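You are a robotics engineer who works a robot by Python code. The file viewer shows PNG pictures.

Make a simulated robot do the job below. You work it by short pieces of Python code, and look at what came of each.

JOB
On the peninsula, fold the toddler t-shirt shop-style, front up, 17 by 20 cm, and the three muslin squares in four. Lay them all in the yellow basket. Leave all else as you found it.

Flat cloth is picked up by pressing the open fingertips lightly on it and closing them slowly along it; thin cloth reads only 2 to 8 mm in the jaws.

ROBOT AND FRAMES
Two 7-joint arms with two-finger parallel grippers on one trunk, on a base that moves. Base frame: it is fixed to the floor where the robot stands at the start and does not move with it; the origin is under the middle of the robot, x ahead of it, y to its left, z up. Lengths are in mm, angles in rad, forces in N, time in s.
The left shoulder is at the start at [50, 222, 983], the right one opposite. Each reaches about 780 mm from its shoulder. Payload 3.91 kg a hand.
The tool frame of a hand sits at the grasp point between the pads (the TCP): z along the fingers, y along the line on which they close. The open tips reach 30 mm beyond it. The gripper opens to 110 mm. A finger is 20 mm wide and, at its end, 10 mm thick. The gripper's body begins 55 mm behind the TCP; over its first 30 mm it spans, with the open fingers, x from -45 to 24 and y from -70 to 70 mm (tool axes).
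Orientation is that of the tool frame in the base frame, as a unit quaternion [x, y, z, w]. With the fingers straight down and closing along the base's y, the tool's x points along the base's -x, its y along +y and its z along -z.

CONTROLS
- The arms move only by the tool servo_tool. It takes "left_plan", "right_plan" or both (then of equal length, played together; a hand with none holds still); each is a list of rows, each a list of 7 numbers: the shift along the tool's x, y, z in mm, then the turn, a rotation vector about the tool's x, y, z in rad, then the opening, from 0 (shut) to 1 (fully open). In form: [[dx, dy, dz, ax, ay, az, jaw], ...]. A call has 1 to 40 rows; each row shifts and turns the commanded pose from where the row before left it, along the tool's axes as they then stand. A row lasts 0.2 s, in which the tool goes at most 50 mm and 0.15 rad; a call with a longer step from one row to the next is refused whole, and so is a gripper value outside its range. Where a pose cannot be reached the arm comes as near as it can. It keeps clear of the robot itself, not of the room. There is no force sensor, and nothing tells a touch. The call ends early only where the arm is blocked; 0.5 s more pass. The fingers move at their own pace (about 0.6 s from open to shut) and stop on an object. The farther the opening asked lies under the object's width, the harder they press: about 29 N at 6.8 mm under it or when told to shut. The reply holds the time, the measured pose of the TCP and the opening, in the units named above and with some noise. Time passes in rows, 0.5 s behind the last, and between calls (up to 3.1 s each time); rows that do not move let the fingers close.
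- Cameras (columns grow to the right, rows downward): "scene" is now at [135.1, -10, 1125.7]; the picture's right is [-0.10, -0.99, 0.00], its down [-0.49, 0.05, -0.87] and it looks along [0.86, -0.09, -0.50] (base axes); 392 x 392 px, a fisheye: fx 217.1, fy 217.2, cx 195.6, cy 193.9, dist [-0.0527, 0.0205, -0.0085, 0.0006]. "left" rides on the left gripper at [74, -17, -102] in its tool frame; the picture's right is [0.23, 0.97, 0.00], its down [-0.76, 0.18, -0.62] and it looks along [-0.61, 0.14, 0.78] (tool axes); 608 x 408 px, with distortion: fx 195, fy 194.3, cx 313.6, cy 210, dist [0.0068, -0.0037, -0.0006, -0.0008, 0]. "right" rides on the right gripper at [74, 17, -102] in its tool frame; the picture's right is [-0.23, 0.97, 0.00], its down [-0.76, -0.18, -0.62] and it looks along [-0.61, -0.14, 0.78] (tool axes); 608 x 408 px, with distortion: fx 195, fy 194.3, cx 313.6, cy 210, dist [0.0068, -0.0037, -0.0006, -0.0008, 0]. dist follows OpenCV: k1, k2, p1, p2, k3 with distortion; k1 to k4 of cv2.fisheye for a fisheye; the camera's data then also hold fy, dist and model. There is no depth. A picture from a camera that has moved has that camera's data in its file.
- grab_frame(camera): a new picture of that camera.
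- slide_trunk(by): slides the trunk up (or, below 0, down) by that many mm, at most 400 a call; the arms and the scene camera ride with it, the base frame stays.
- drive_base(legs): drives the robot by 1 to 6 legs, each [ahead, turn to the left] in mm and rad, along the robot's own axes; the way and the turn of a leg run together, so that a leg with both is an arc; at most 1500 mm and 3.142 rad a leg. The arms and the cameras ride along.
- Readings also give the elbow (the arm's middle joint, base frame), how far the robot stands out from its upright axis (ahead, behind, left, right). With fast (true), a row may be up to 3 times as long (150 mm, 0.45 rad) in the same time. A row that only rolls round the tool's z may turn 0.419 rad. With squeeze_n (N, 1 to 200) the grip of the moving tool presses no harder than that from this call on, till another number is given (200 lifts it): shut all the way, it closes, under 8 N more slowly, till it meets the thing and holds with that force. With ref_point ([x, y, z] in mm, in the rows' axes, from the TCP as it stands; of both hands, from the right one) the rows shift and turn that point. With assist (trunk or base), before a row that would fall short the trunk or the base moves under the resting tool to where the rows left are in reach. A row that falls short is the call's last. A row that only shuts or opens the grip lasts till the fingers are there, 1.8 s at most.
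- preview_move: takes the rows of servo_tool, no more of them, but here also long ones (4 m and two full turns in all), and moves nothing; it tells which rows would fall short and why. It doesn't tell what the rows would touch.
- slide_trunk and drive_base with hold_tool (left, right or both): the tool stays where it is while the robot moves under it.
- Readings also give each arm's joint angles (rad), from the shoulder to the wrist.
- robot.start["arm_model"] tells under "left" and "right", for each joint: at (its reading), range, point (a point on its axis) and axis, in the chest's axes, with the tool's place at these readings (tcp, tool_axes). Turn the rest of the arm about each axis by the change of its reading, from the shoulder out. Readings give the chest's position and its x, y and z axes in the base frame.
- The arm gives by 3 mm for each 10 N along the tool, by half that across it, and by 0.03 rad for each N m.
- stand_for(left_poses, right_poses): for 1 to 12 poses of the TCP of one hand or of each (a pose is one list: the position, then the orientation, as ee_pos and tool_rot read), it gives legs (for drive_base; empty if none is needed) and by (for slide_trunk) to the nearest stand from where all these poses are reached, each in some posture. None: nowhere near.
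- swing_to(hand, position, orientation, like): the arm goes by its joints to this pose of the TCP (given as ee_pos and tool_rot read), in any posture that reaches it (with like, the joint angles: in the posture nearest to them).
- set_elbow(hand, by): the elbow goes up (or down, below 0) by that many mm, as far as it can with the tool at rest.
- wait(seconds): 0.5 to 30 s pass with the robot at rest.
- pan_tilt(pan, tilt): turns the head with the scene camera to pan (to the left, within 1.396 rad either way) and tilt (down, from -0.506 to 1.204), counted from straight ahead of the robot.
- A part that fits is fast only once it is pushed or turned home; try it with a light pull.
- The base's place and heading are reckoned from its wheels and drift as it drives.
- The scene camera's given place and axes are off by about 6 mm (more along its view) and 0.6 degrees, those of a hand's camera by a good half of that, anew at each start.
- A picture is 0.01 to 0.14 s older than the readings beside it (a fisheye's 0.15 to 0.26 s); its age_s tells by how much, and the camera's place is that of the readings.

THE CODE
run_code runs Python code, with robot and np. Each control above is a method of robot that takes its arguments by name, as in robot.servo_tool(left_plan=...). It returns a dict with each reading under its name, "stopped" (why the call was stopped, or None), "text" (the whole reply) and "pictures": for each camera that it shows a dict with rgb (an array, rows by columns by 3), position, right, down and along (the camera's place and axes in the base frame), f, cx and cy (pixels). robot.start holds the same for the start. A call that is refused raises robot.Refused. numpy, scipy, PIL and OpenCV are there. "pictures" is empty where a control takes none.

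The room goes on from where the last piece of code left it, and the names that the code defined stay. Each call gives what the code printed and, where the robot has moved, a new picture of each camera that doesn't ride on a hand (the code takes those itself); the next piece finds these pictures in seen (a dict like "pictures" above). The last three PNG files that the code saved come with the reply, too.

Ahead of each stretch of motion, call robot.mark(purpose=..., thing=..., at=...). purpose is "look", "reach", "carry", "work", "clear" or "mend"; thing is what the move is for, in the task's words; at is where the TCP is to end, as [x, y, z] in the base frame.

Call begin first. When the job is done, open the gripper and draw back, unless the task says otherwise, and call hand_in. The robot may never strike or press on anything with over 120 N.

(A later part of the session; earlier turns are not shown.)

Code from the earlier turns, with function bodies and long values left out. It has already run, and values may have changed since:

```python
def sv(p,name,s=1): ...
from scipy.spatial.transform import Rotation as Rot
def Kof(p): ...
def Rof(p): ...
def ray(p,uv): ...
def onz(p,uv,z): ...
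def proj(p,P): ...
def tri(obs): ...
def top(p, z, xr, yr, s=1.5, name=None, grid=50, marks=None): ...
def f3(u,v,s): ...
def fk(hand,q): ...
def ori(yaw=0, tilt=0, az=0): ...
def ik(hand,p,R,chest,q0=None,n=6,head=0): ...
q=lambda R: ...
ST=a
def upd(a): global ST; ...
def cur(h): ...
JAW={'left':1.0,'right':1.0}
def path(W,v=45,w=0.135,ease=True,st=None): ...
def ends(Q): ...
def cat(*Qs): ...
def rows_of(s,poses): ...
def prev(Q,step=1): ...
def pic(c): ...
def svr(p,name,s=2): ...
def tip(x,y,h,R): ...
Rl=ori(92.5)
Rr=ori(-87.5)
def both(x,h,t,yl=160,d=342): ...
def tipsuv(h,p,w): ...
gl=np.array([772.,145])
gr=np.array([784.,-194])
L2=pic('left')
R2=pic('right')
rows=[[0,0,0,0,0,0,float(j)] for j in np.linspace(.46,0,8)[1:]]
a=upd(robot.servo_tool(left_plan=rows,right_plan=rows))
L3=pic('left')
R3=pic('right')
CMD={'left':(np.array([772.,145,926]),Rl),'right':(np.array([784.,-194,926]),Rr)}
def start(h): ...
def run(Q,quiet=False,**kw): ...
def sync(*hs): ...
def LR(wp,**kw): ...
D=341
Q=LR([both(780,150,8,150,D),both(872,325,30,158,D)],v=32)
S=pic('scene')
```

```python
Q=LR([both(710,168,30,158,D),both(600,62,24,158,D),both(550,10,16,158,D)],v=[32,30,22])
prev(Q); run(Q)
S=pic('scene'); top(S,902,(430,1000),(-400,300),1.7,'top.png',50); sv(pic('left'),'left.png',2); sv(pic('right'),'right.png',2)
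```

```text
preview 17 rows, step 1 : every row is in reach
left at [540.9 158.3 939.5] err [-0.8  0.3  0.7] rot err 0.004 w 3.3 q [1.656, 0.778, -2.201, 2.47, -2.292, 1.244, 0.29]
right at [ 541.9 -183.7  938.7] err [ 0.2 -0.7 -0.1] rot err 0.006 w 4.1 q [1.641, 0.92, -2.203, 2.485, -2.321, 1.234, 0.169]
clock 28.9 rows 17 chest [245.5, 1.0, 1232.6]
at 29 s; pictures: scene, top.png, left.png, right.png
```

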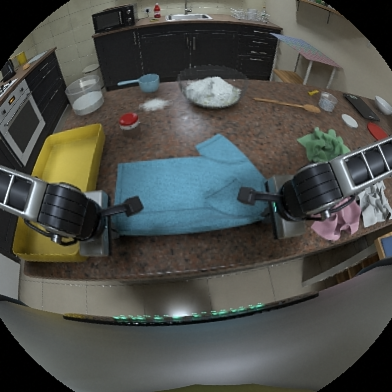

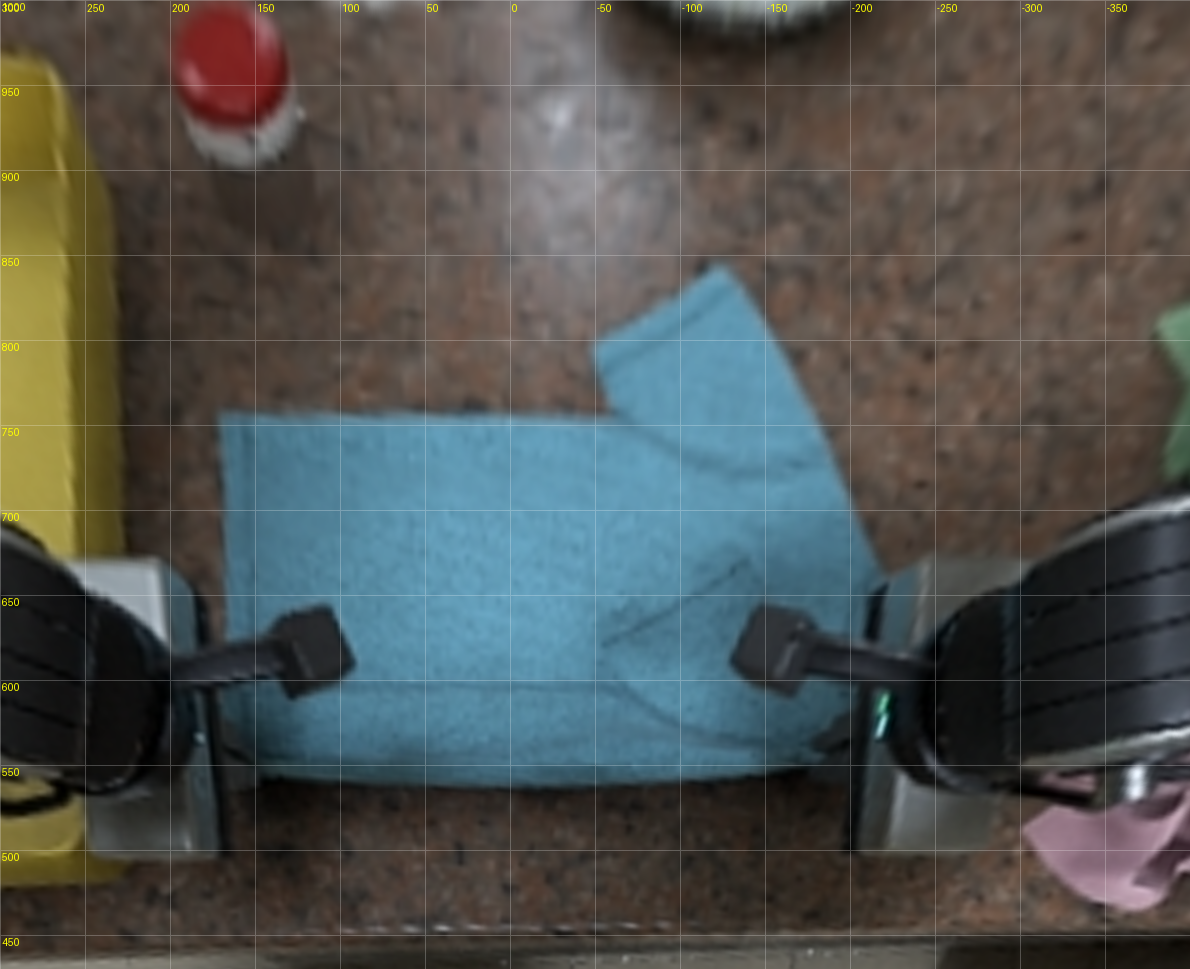

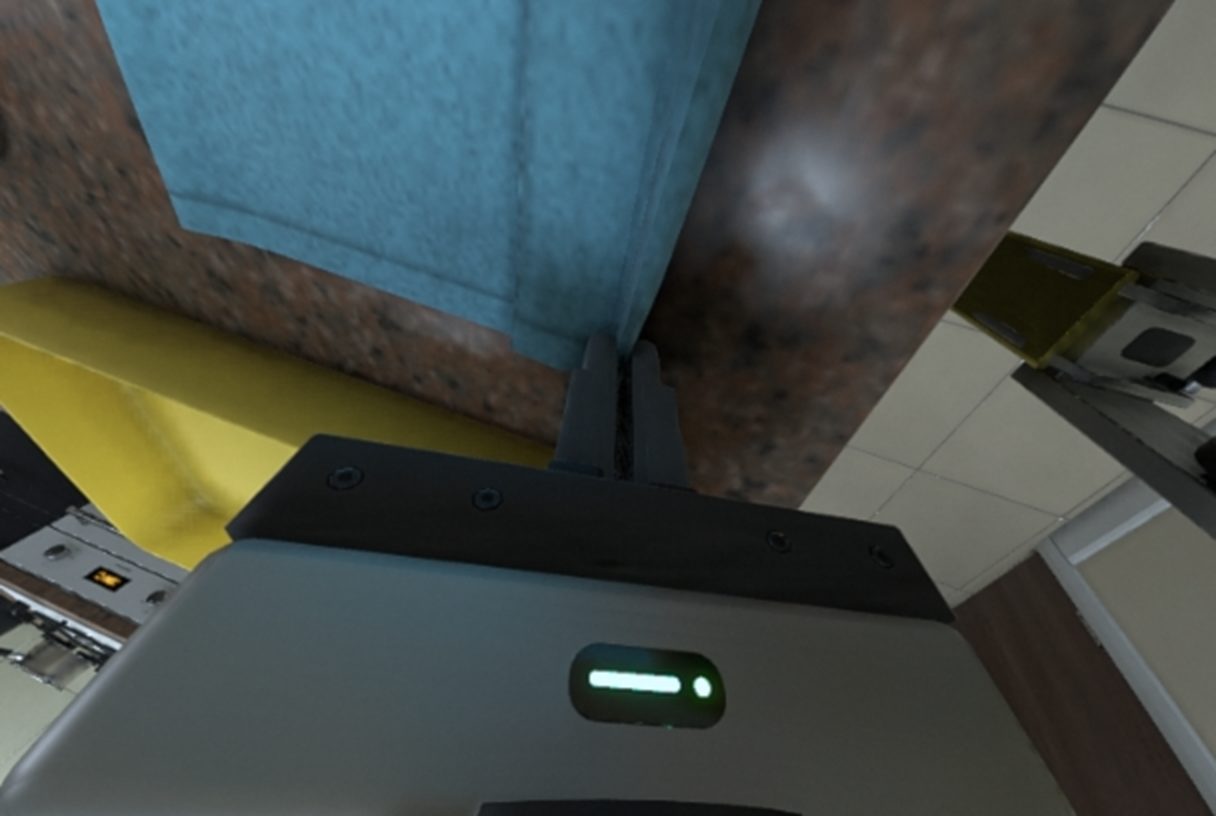

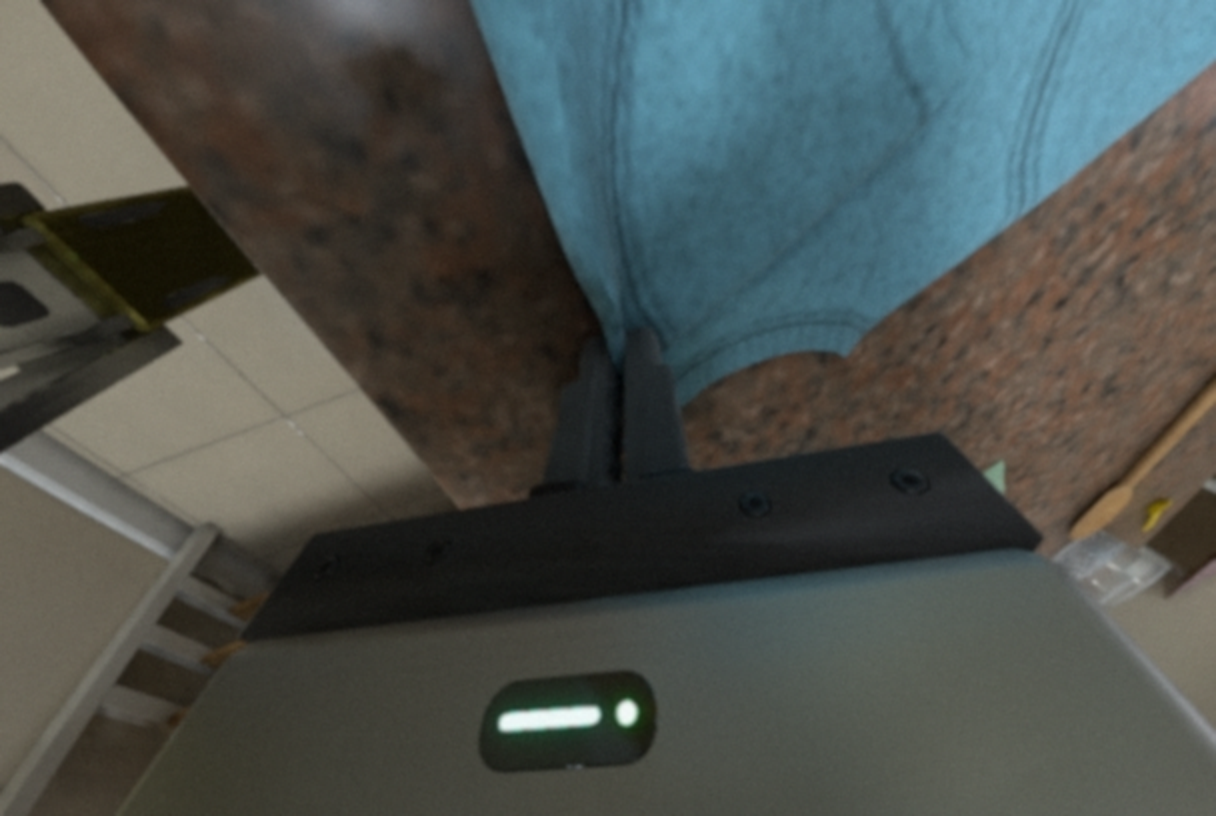

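```python
robot.mark(purpose='clear',thing='toddler t-shirt',at=[560,-195,990])
def P(x,y,h,yaw,j,t=0,az=0):
    R=ori(yaw,t,az); return (tip(x,y,h,R),R,j)
Qa=path({'left':[P(548,158,13,90,.36,15)],'right':[P(548,-183,13,-90,.36,15)]},v=1.3,ease=False)
Qb=path({'left':[P(544,166,45,90,.42,8),P(600,166,85,90,.42),P(745,158,80,90,.42)],'right':[P(544,-193,45,-90,.42,8),P(620,-180,85,-90,.42),P(830,-120,80,-90,.42)]},v=[18,35,45],st=ends(Qa))
Q=cat(Qa,Qb); prev(Q); run(Q)
S=pic('scene'); top(S,902,(430,1000),(-400,300),1.7,'top.png',50); L4=pic('left'); R4=pic('right')
top(L4,902,(480,900),(-100,260),2,'tl.png',50); top(R4,902,(480,900),(-300,60),2,'tr.png',50)
```

```text
preview 14 rows, step 1 : every row is in reach
left at [ 744.4  157.7 1009.7] err [-0.6 -0.3 -0.3] rot err 0.006 w 45.9 q [1.749, 0.553, -1.95, 1.501, -1.389, 1.306, -0.677]
right at [ 829.7 -119.8 1010.3] err [-0.3  0.2  0.3] rot err 0.004 w 45.9 q [1.644, 0.23, -1.89, 0.897, -1.321, 1.381, -0.944]
clock 32.3 rows 14 chest [245.5, 1.0, 1233.8]
at 32 s; pictures: scene, top.png, tl.png, tr.png
```

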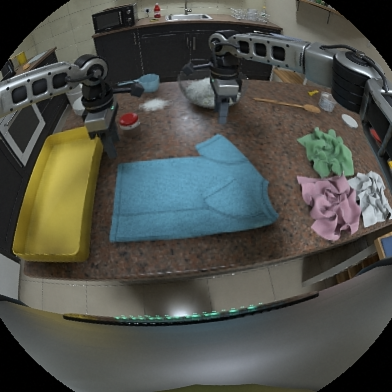

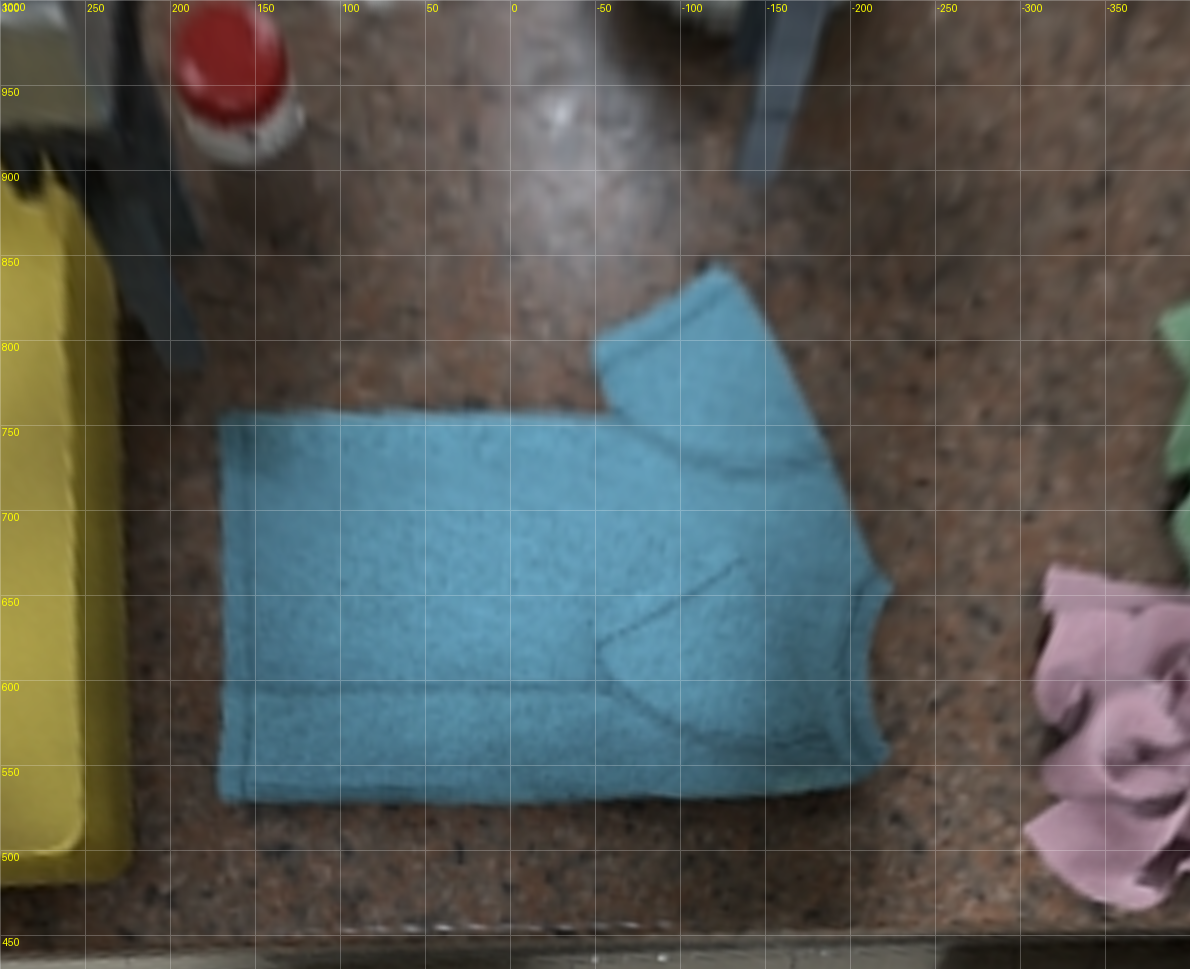

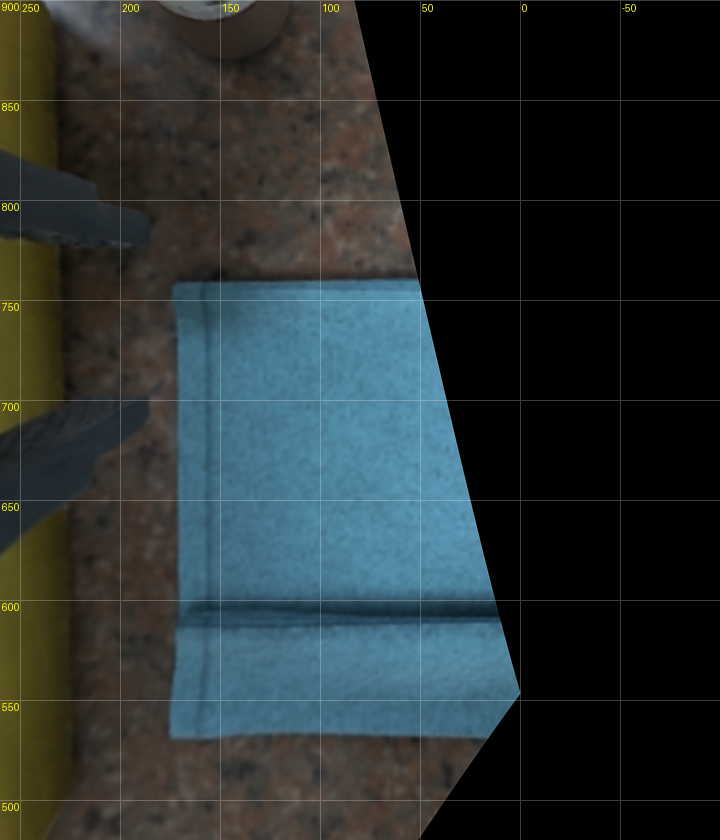

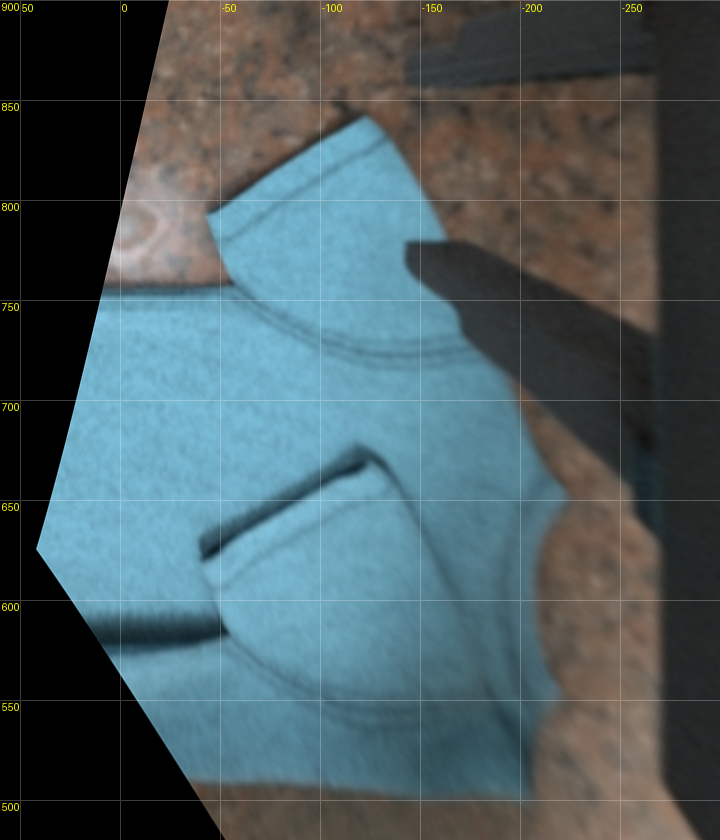

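```python
def pinch(spec,n=8,hpress=-2.0):
    """spec: {hand:(x0,y0,x1,y1,R,j0)} close from opening j0 at (x0,y0) to shut at (x1,y1), tips pressed"""
    Q={}
    for h,(x0,y0,x1,y1,R,j0,*o) in spec.items():
        hp=o[0] if o else hpress
        Q[h]=[(tip(x0+(x1-x0)*s,y0+(y1-y0)*s,hp-.05*(i%2),R),R,j0*(1-s)) for i,s in enumerate(np.linspace(0,1,n+1)[1:])]
        Q[h]+=[(Q[h][-1][0]+[0,0,.1],R,0)]
    return Q
robot.mark(purpose='reach',thing='toddler t-shirt',at=[807,-120,932])
Qa=path({'left':[P(748,157,12,90,.38),P(748,157,-2,90,.38)],'right':[P(828,-120,12,-90,.38),P(828,-120,-2,-90,.38)]},v=[40,8])
Qb=pinch({'left':(748,157,729,157,ori(90),.38),'right':(828,-120,809,-120,ori(-90),.38)})
run(cat(Qa,Qb))
L5=pic('left'); R5=pic('right'); sv(L5,'left.png',2); sv(R5,'right.png',2)
S=pic('scene'); top(S,902,(430,1000),(-400,300),1.7,'top.png',50)
```

```text
left at [729.2 156.3 932. ] err [ 0.2 -0.7  3.9] rot err 0.009 w 4.1 q [1.627, 0.538, -2.03, 1.52, -1.499, 1.14, -0.618]
right at [ 810.3 -120.1  931.7] err [ 1.3 -0.1  3.6] rot err 0.005 w 2.6 q [1.524, 0.257, -1.936, 0.972, -1.393, 1.23, -0.881]
clock 35.2 rows 14 chest [244.7, 1.0, 1233.5]
at 35 s; pictures: scene, left.png, right.png, top.png
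```

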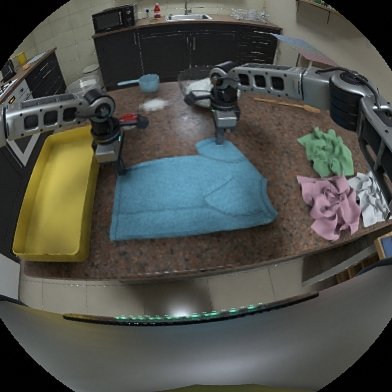

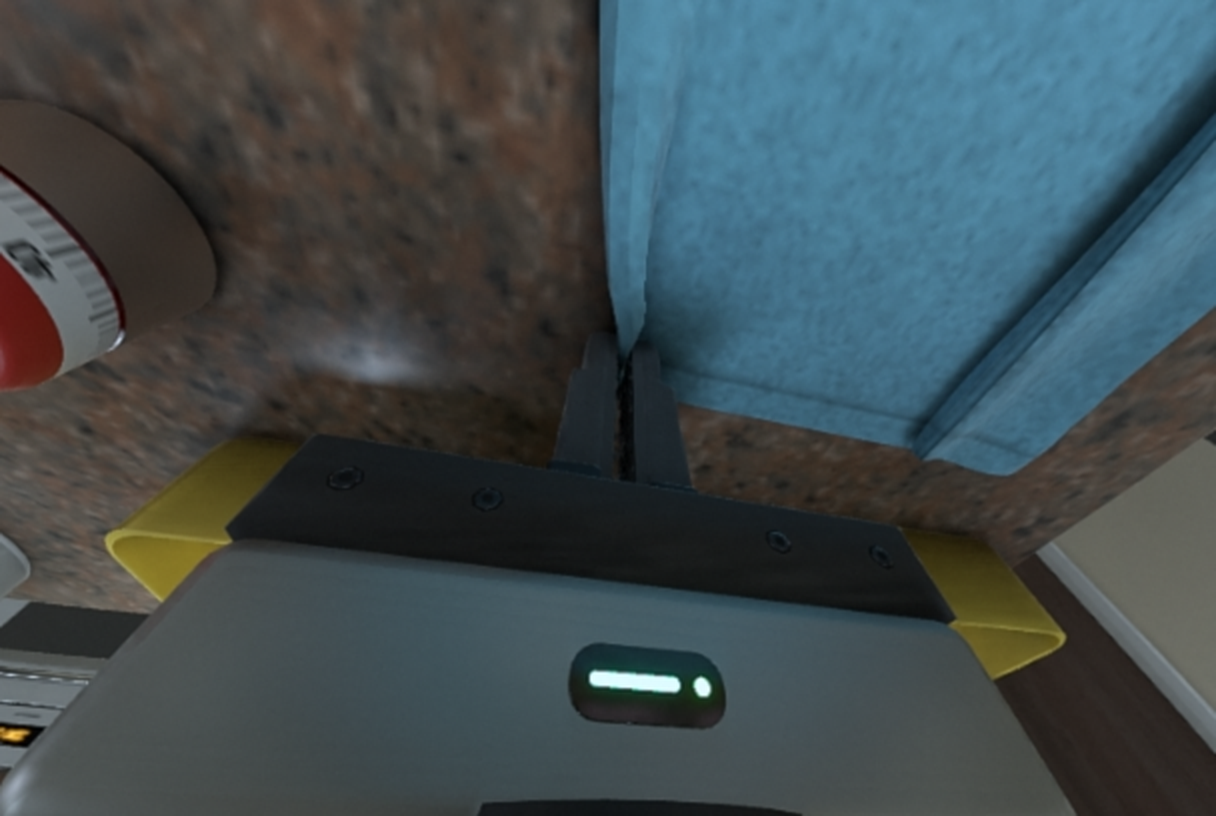

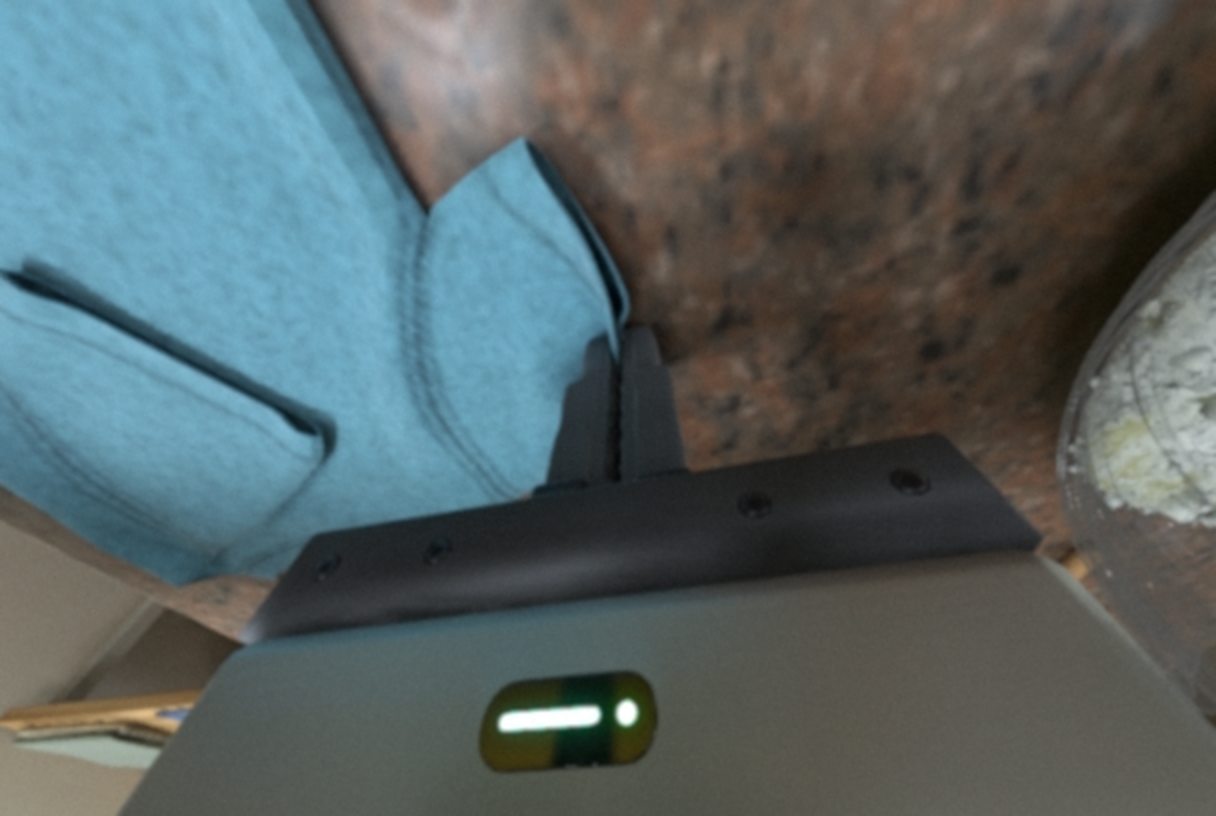

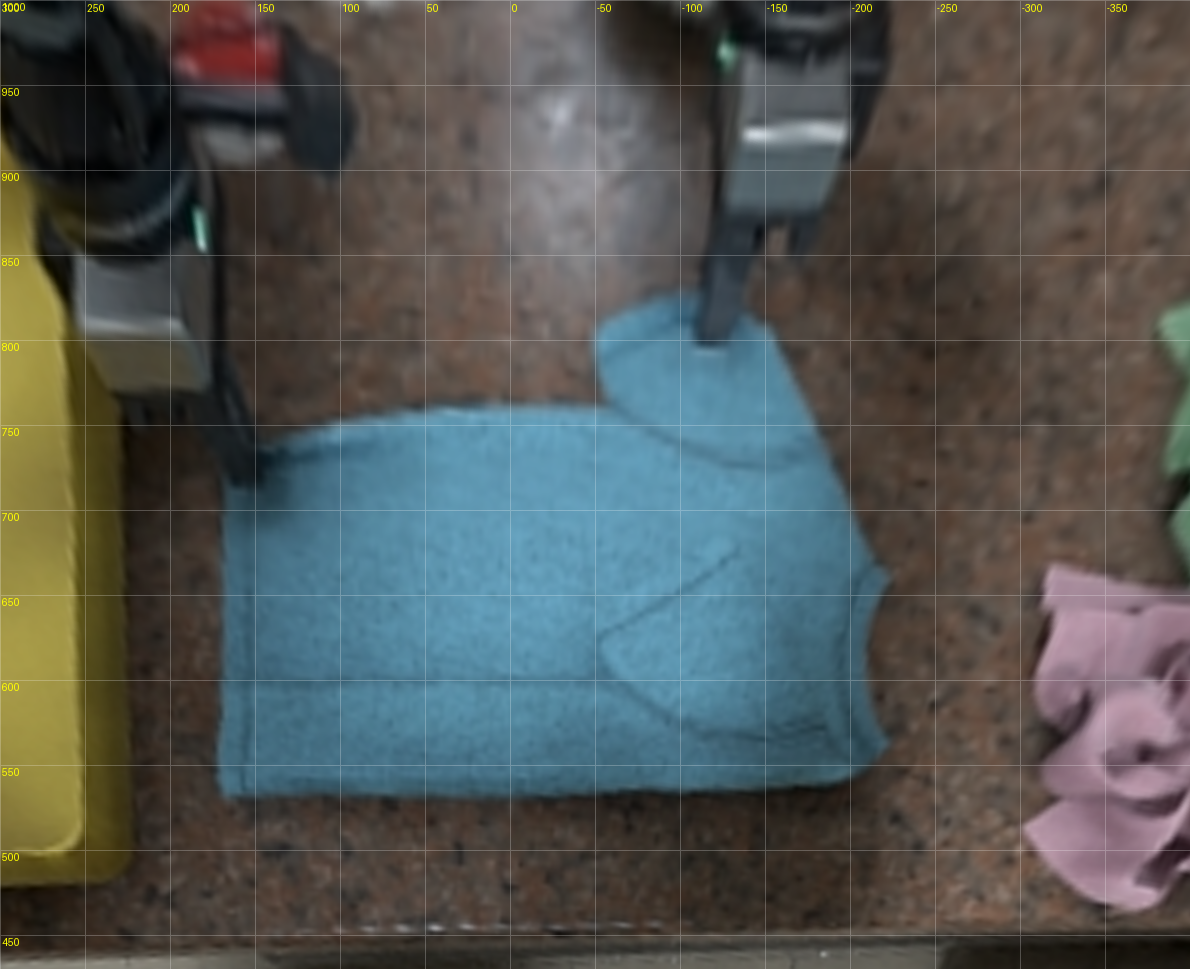

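```python
robot.mark(purpose='work',thing='toddler t-shirt',at=[585,-120,953])
Q=path({'left':[P(724,157,20,90,0,8),P(700,157,36,90,0,20),P(678,157,30,90,0,30),P(668,157,20,90,0,35)],
        'right':[P(788,-120,55,-90,0,8),P(700,-120,100,-90,0,20),P(625,-120,65,-90,0,28),P(598,-120,28,-90,0,30)]},v=[22,28,28,18])
prev(Q); run(Q)
L5=pic('left'); R5=pic('right'); sv(L5,'left.png',2); sv(R5,'right.png',2)
S=pic('scene'); top(S,906,(430,1000),(-400,300),1.7,'top.png',50)
```

```text
preview 14 rows, step 1 : every row is in reach
left at [650.2 156.9 944.6] err [-0.6 -0.1  0. ] rot err 0.008 w 4.1 q [1.639, 0.735, -2.203, 2.253, -2.587, 1.187, 0.3]
right at [ 582.6 -120.3  953.4] err [-0.4 -0.3 -0.6] rot err 0.003 w 2.6 q [1.677, 0.565, -2.218, 2.409, -2.478, 1.339, 0.508]
clock 38.5 rows 14 chest [245.6, 1.2, 1235.6]
at 38 s; pictures: scene, left.png, right.png, top.png
```

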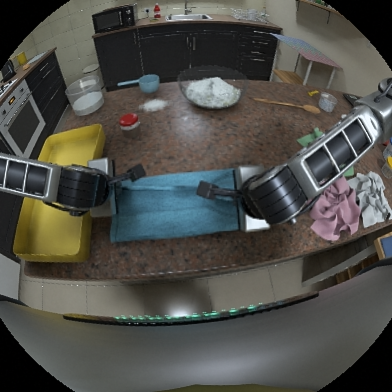

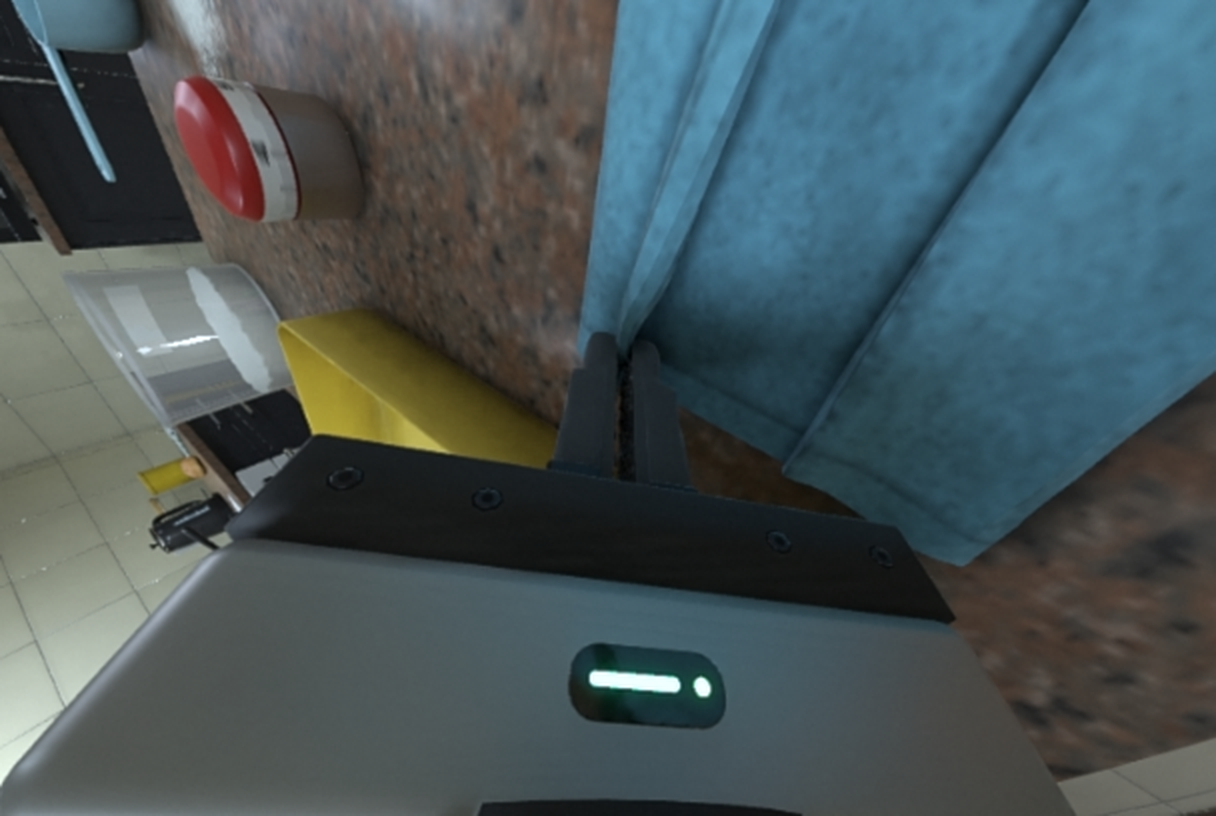

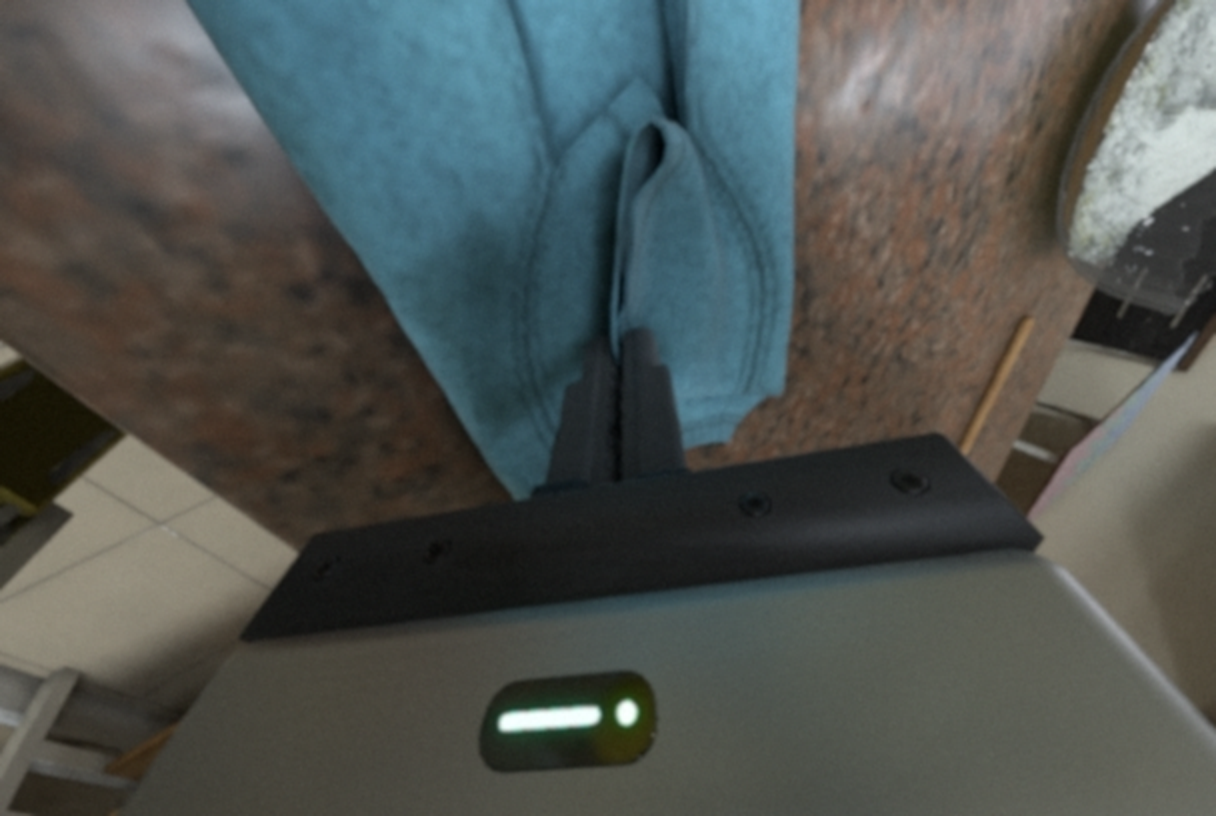

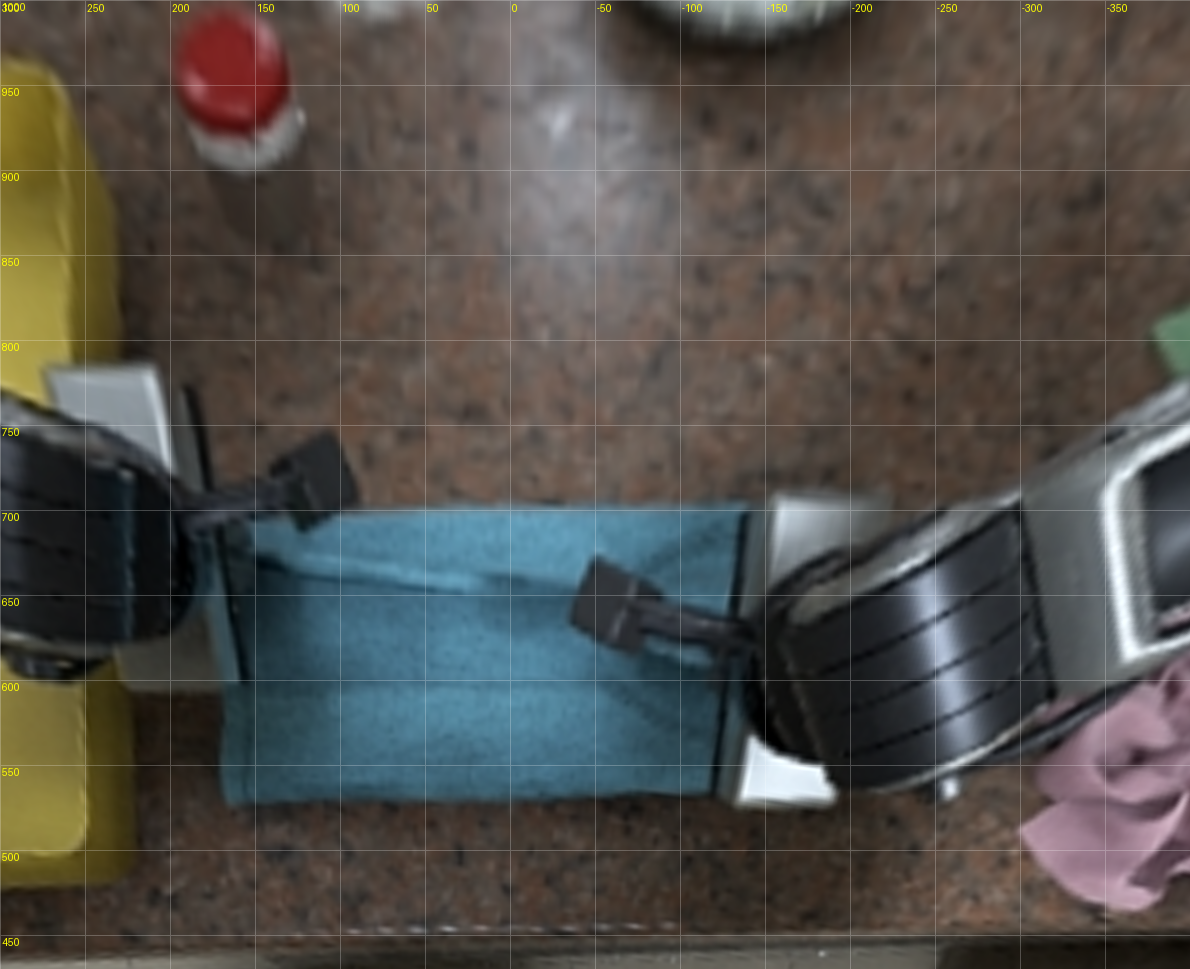

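```python
robot.mark(purpose='clear',thing='toddler t-shirt',at=[600,-230,1060])
Qa=path({'left':[P(661,157,18,90,0,32),P(655,157,23,90,.3,26)],'right':[P(594,-120,25,-90,0,28),P(586,-120,30,-90,.3,22)]},v=[8,5],ease=False)
Qb=path({'left':[P(630,158,32,90,.34,18),P(610,160,75,90,.4,8),P(600,130,150,80,.45,0)],'right':[P(560,-121,40,-90,.34,14),P(548,-135,80,-90,.4,5),P(640,-250,150,-100,.45,0)]},v=[18,30,45],st=ends(Qa))
Q=cat(Qa,Qb); prev(Q); run(Q)
L6=pic('left'); R6=pic('right'); sv(L6,'left.png',2); sv(R6,'right.png',2)
S=pic('scene'); top(S,908,(430,800),(-350,300),2,'top.png',50)
```

```text
preview 12 rows, step 1 : every row is in reach
left at [ 598.9  130.3 1079.9] err [-1.1  0.3 -0.1] rot err 0.004 w 49.6 q [2.021, 0.698, -1.943, 2.128, -1.307, 1.335, -0.41]
right at [ 639.3 -250.6 1079.5] err [-0.7 -0.6 -0.5] rot err 0.0 w 49.6 q [2.061, 1.019, -2.039, 2.012, -1.361, 1.428, -0.48]
clock 41.5 rows 12 chest [245.6, 1.1, 1233.9]
at 42 s; pictures: scene, left.png, right.png, top.png
```

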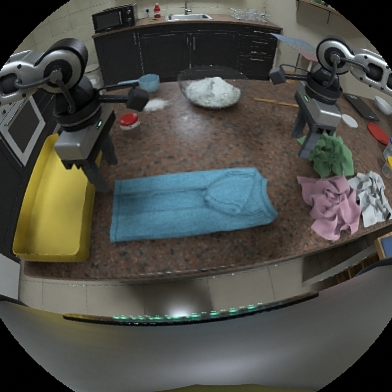

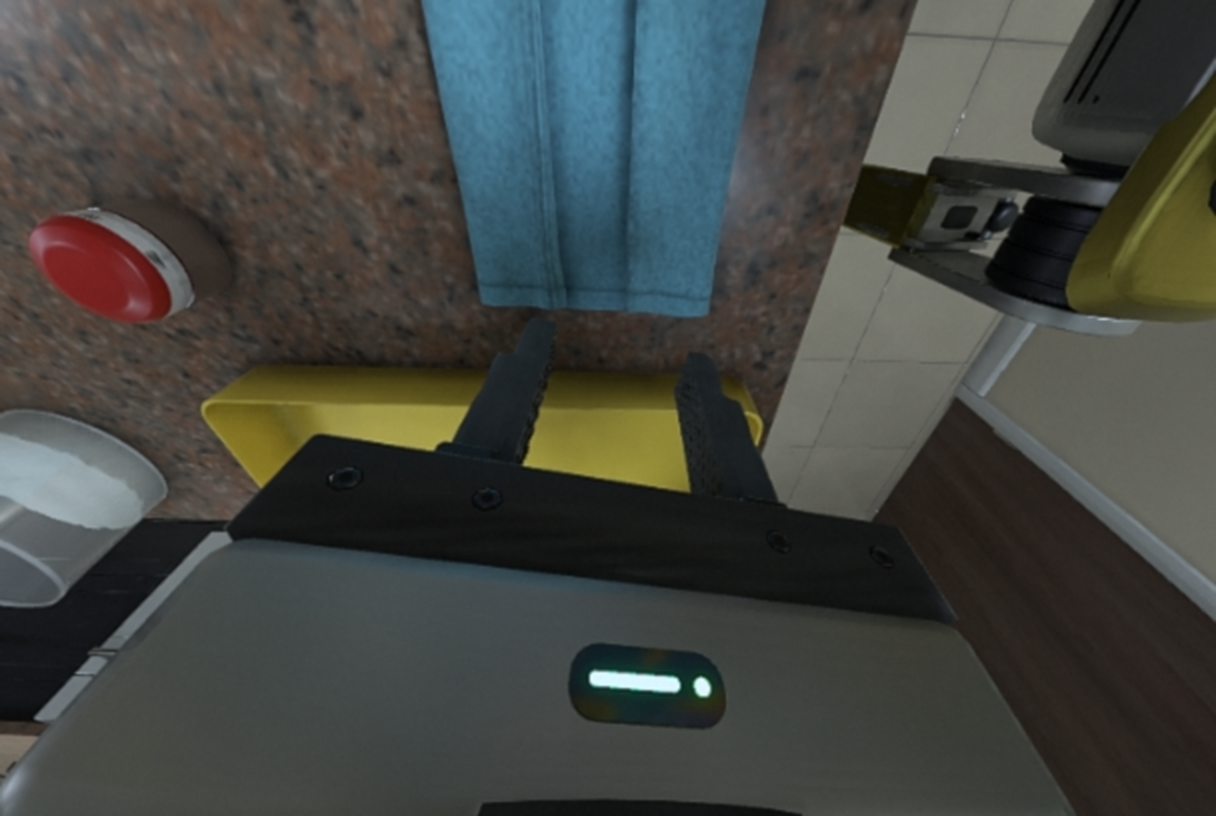

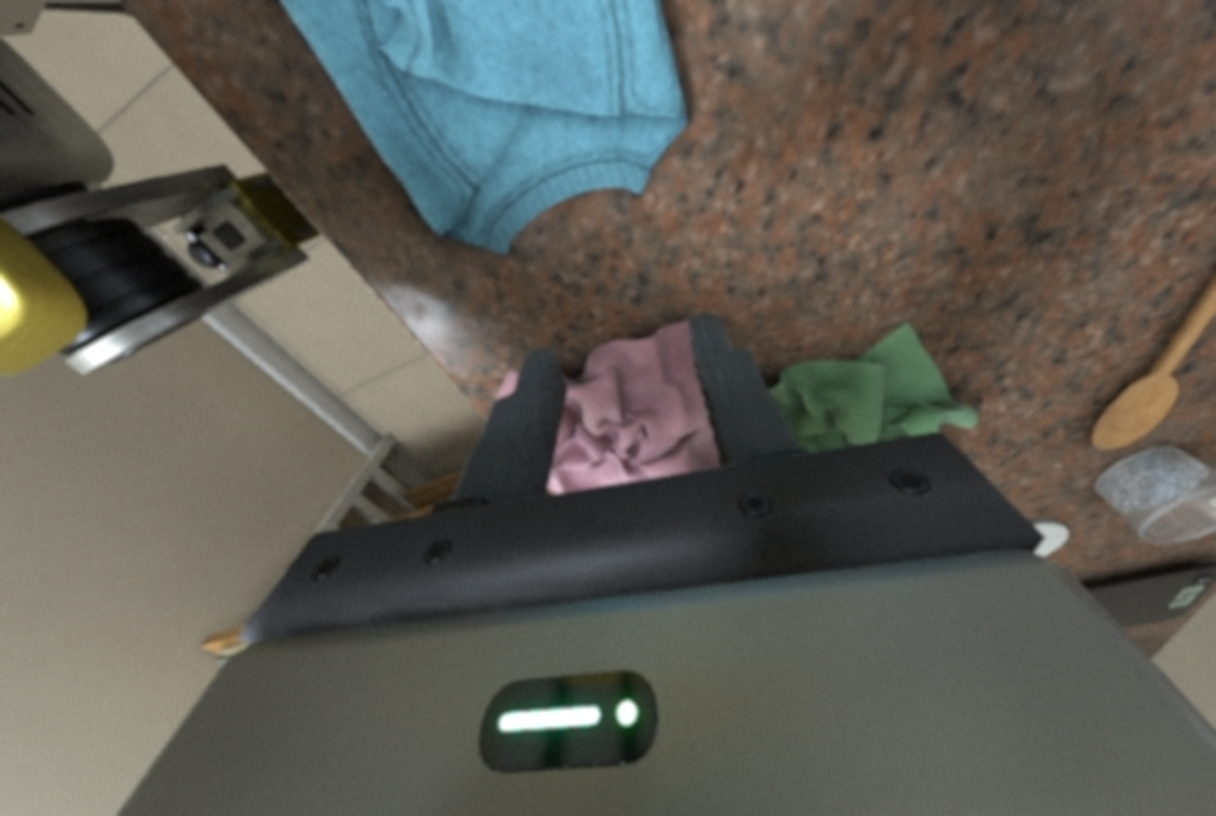

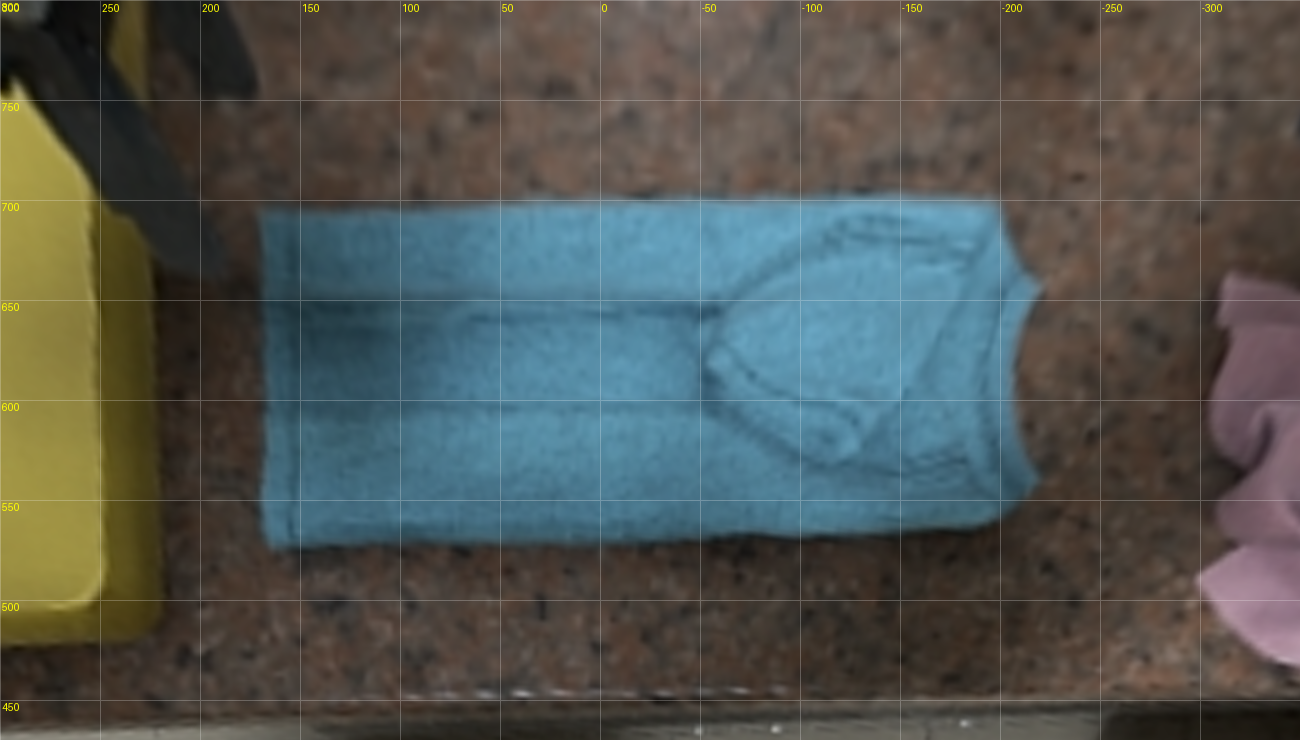

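```python
def P2(x,y,h,yaw,j,tx=0,ty=0):
    # tips lean by tx deg toward +x and by ty deg toward +y
    R=Rot.from_euler('x',ty,degrees=True).as_matrix()@ori(yaw,tx,0); return (tip(x,y,h,R),R,j)
print(P2(0,0,0,0,0,0,20)[1][:,2])
xl,xr=547,677
for txl,txr in [(0,0),(5,0),(8,-4)]:
  Qa=path({'left':[P2(xl,158,70,0,.38,txl,-4)],'right':[P2(xr-10,-40,130,-145,.38,txr,-2)]})
  Qa=path({'left':[P2(560,150,120,35,.4,txl,-2),P2(xl,158,70,0,.38,txl,-4)],'right':[P2(xr+10,-20,140,-145,.4,txr,-2),P2(xr,158,70,-180,.38,txr,-4)]})
  wp=[(140,0,-4),(120,55,3),(40,108,10),(-60,108,18),(-135,65,24),(-162,32,25)]
  Qb=path({'left':[P2(xl,y,h,0,0,txl,t) for y,h,t in wp],'right':[P2(xr,y,h,-180,0,txr,t) for y,h,t in wp]},st=ends(Qa))
  print(txl,txr,len(Qa['left'])); prev(cat(Qa,Qb))
```

```text
[ 0.          0.34202014 -0.93969262]
0 0 12
preview 24 rows, step 1 : left hand would fall short: row 23, 24 (row 23: joint 2, 6 at its end (1 is at the shoulder); short by 44.0 mm and 0.035 rad; no clear posture reaches the last pose from here; it does with the tool turned by [-0.524, 0.0, 0.0] rad about the base axes; with assist the robot looks for a place from which the rows are in reach)
5 0 12
preview 24 rows, step 1 : left hand would fall short: row 22, 23, 24 (row 22: joint 2 at its end (1 is at the shoulder); short by 4.0 mm and 0.0 rad; no clear posture reaches the last pose from here; it does with the tool turned by [-0.524, 0.017, -0.035] rad about the base axes; with assist the robot looks for a place from which the rows are in reach)
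8 -4 12
preview 24 rows, step 1 : left hand would fall short: row 22, 23, 24 (row 22: joint 2, 6 at its end (1 is at the shoulder); short by 4.0 mm and 0.0 rad; no clear posture reaches the last pose from here; it does with the tool turned by [-0.524, 0.035, -0.07] rad about the base axes; with assist the robot looks for a place from which the rows are in reach)
at 42 s; pictures: scene
```

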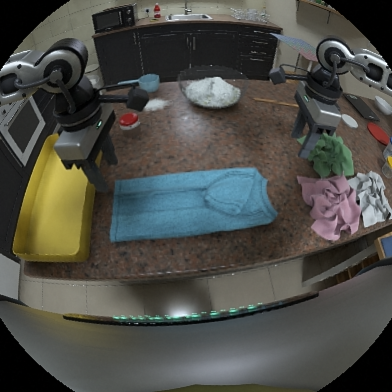

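```python
for tl in (0,5,10):
  txl=txr=0
  Qa=path({'left':[P2(560,150,120,35,.4,txl,-2),P2(xl,158,70,0,.38,txl,-4)],'right':[P2(xr+10,-20,140,-145,.4,txr,-2),P2(xr,158,70,-180,.38,txr,-4)]})
  wp=[(140,0,-4),(120,55,3),(40,108,10),(-60,108,18),(-135,65,24),(-162,32,25),(-195,45,20)]
  Qb=path({'left':[P2(xl,y,h,0,0,txl,min(t,tl) if y>-170 else tl-12) for y,h,t in wp],'right':[P2(xr,y,h,-180,0,txr,t) for y,h,t in wp]},st=ends(Qa))
  print(tl); prev(cat(Qa,Qb))
```

```text
0
preview 25 rows, step 1 : every row is in reach
5
preview 25 rows, step 1 : every row is in reach
10
preview 25 rows, step 1 : every row is in reach
at 42 s; pictures: scene
```

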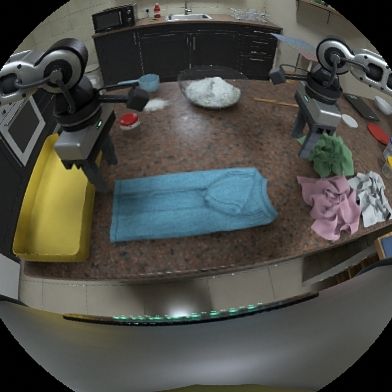

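```python
robot.mark(purpose='reach',thing='toddler t-shirt',at=[677,140,933])
run(Qa)
L7=pic('left'); R7=pic('right'); 
top(L7,906,(440,760),(-50,260),2.5,'tl.png',50); top(R7,906,(440,760),(-50,260),2.5,'tr.png',50); sv(pic('scene'),'scene.png',2)
```

```text
left at [545.9 161.  999.7] err [-1.1  0.9 -0.2] rot err 0.005 w 42.5 q [1.824, 0.899, -2.037, 2.367, -1.641, 1.203, -1.705]
right at [676.1 160.  998.8] err [-0.9 -0.1 -1.1] rot err 0.005 w 42.5 q [1.63, -0.412, -1.881, 0.846, -1.332, 1.426, 1.227]
clock 44.5 rows 12 chest [245.4, 1.2, 1233.9]
at 45 s; pictures: scene, tl.png, tr.png, scene.png
```

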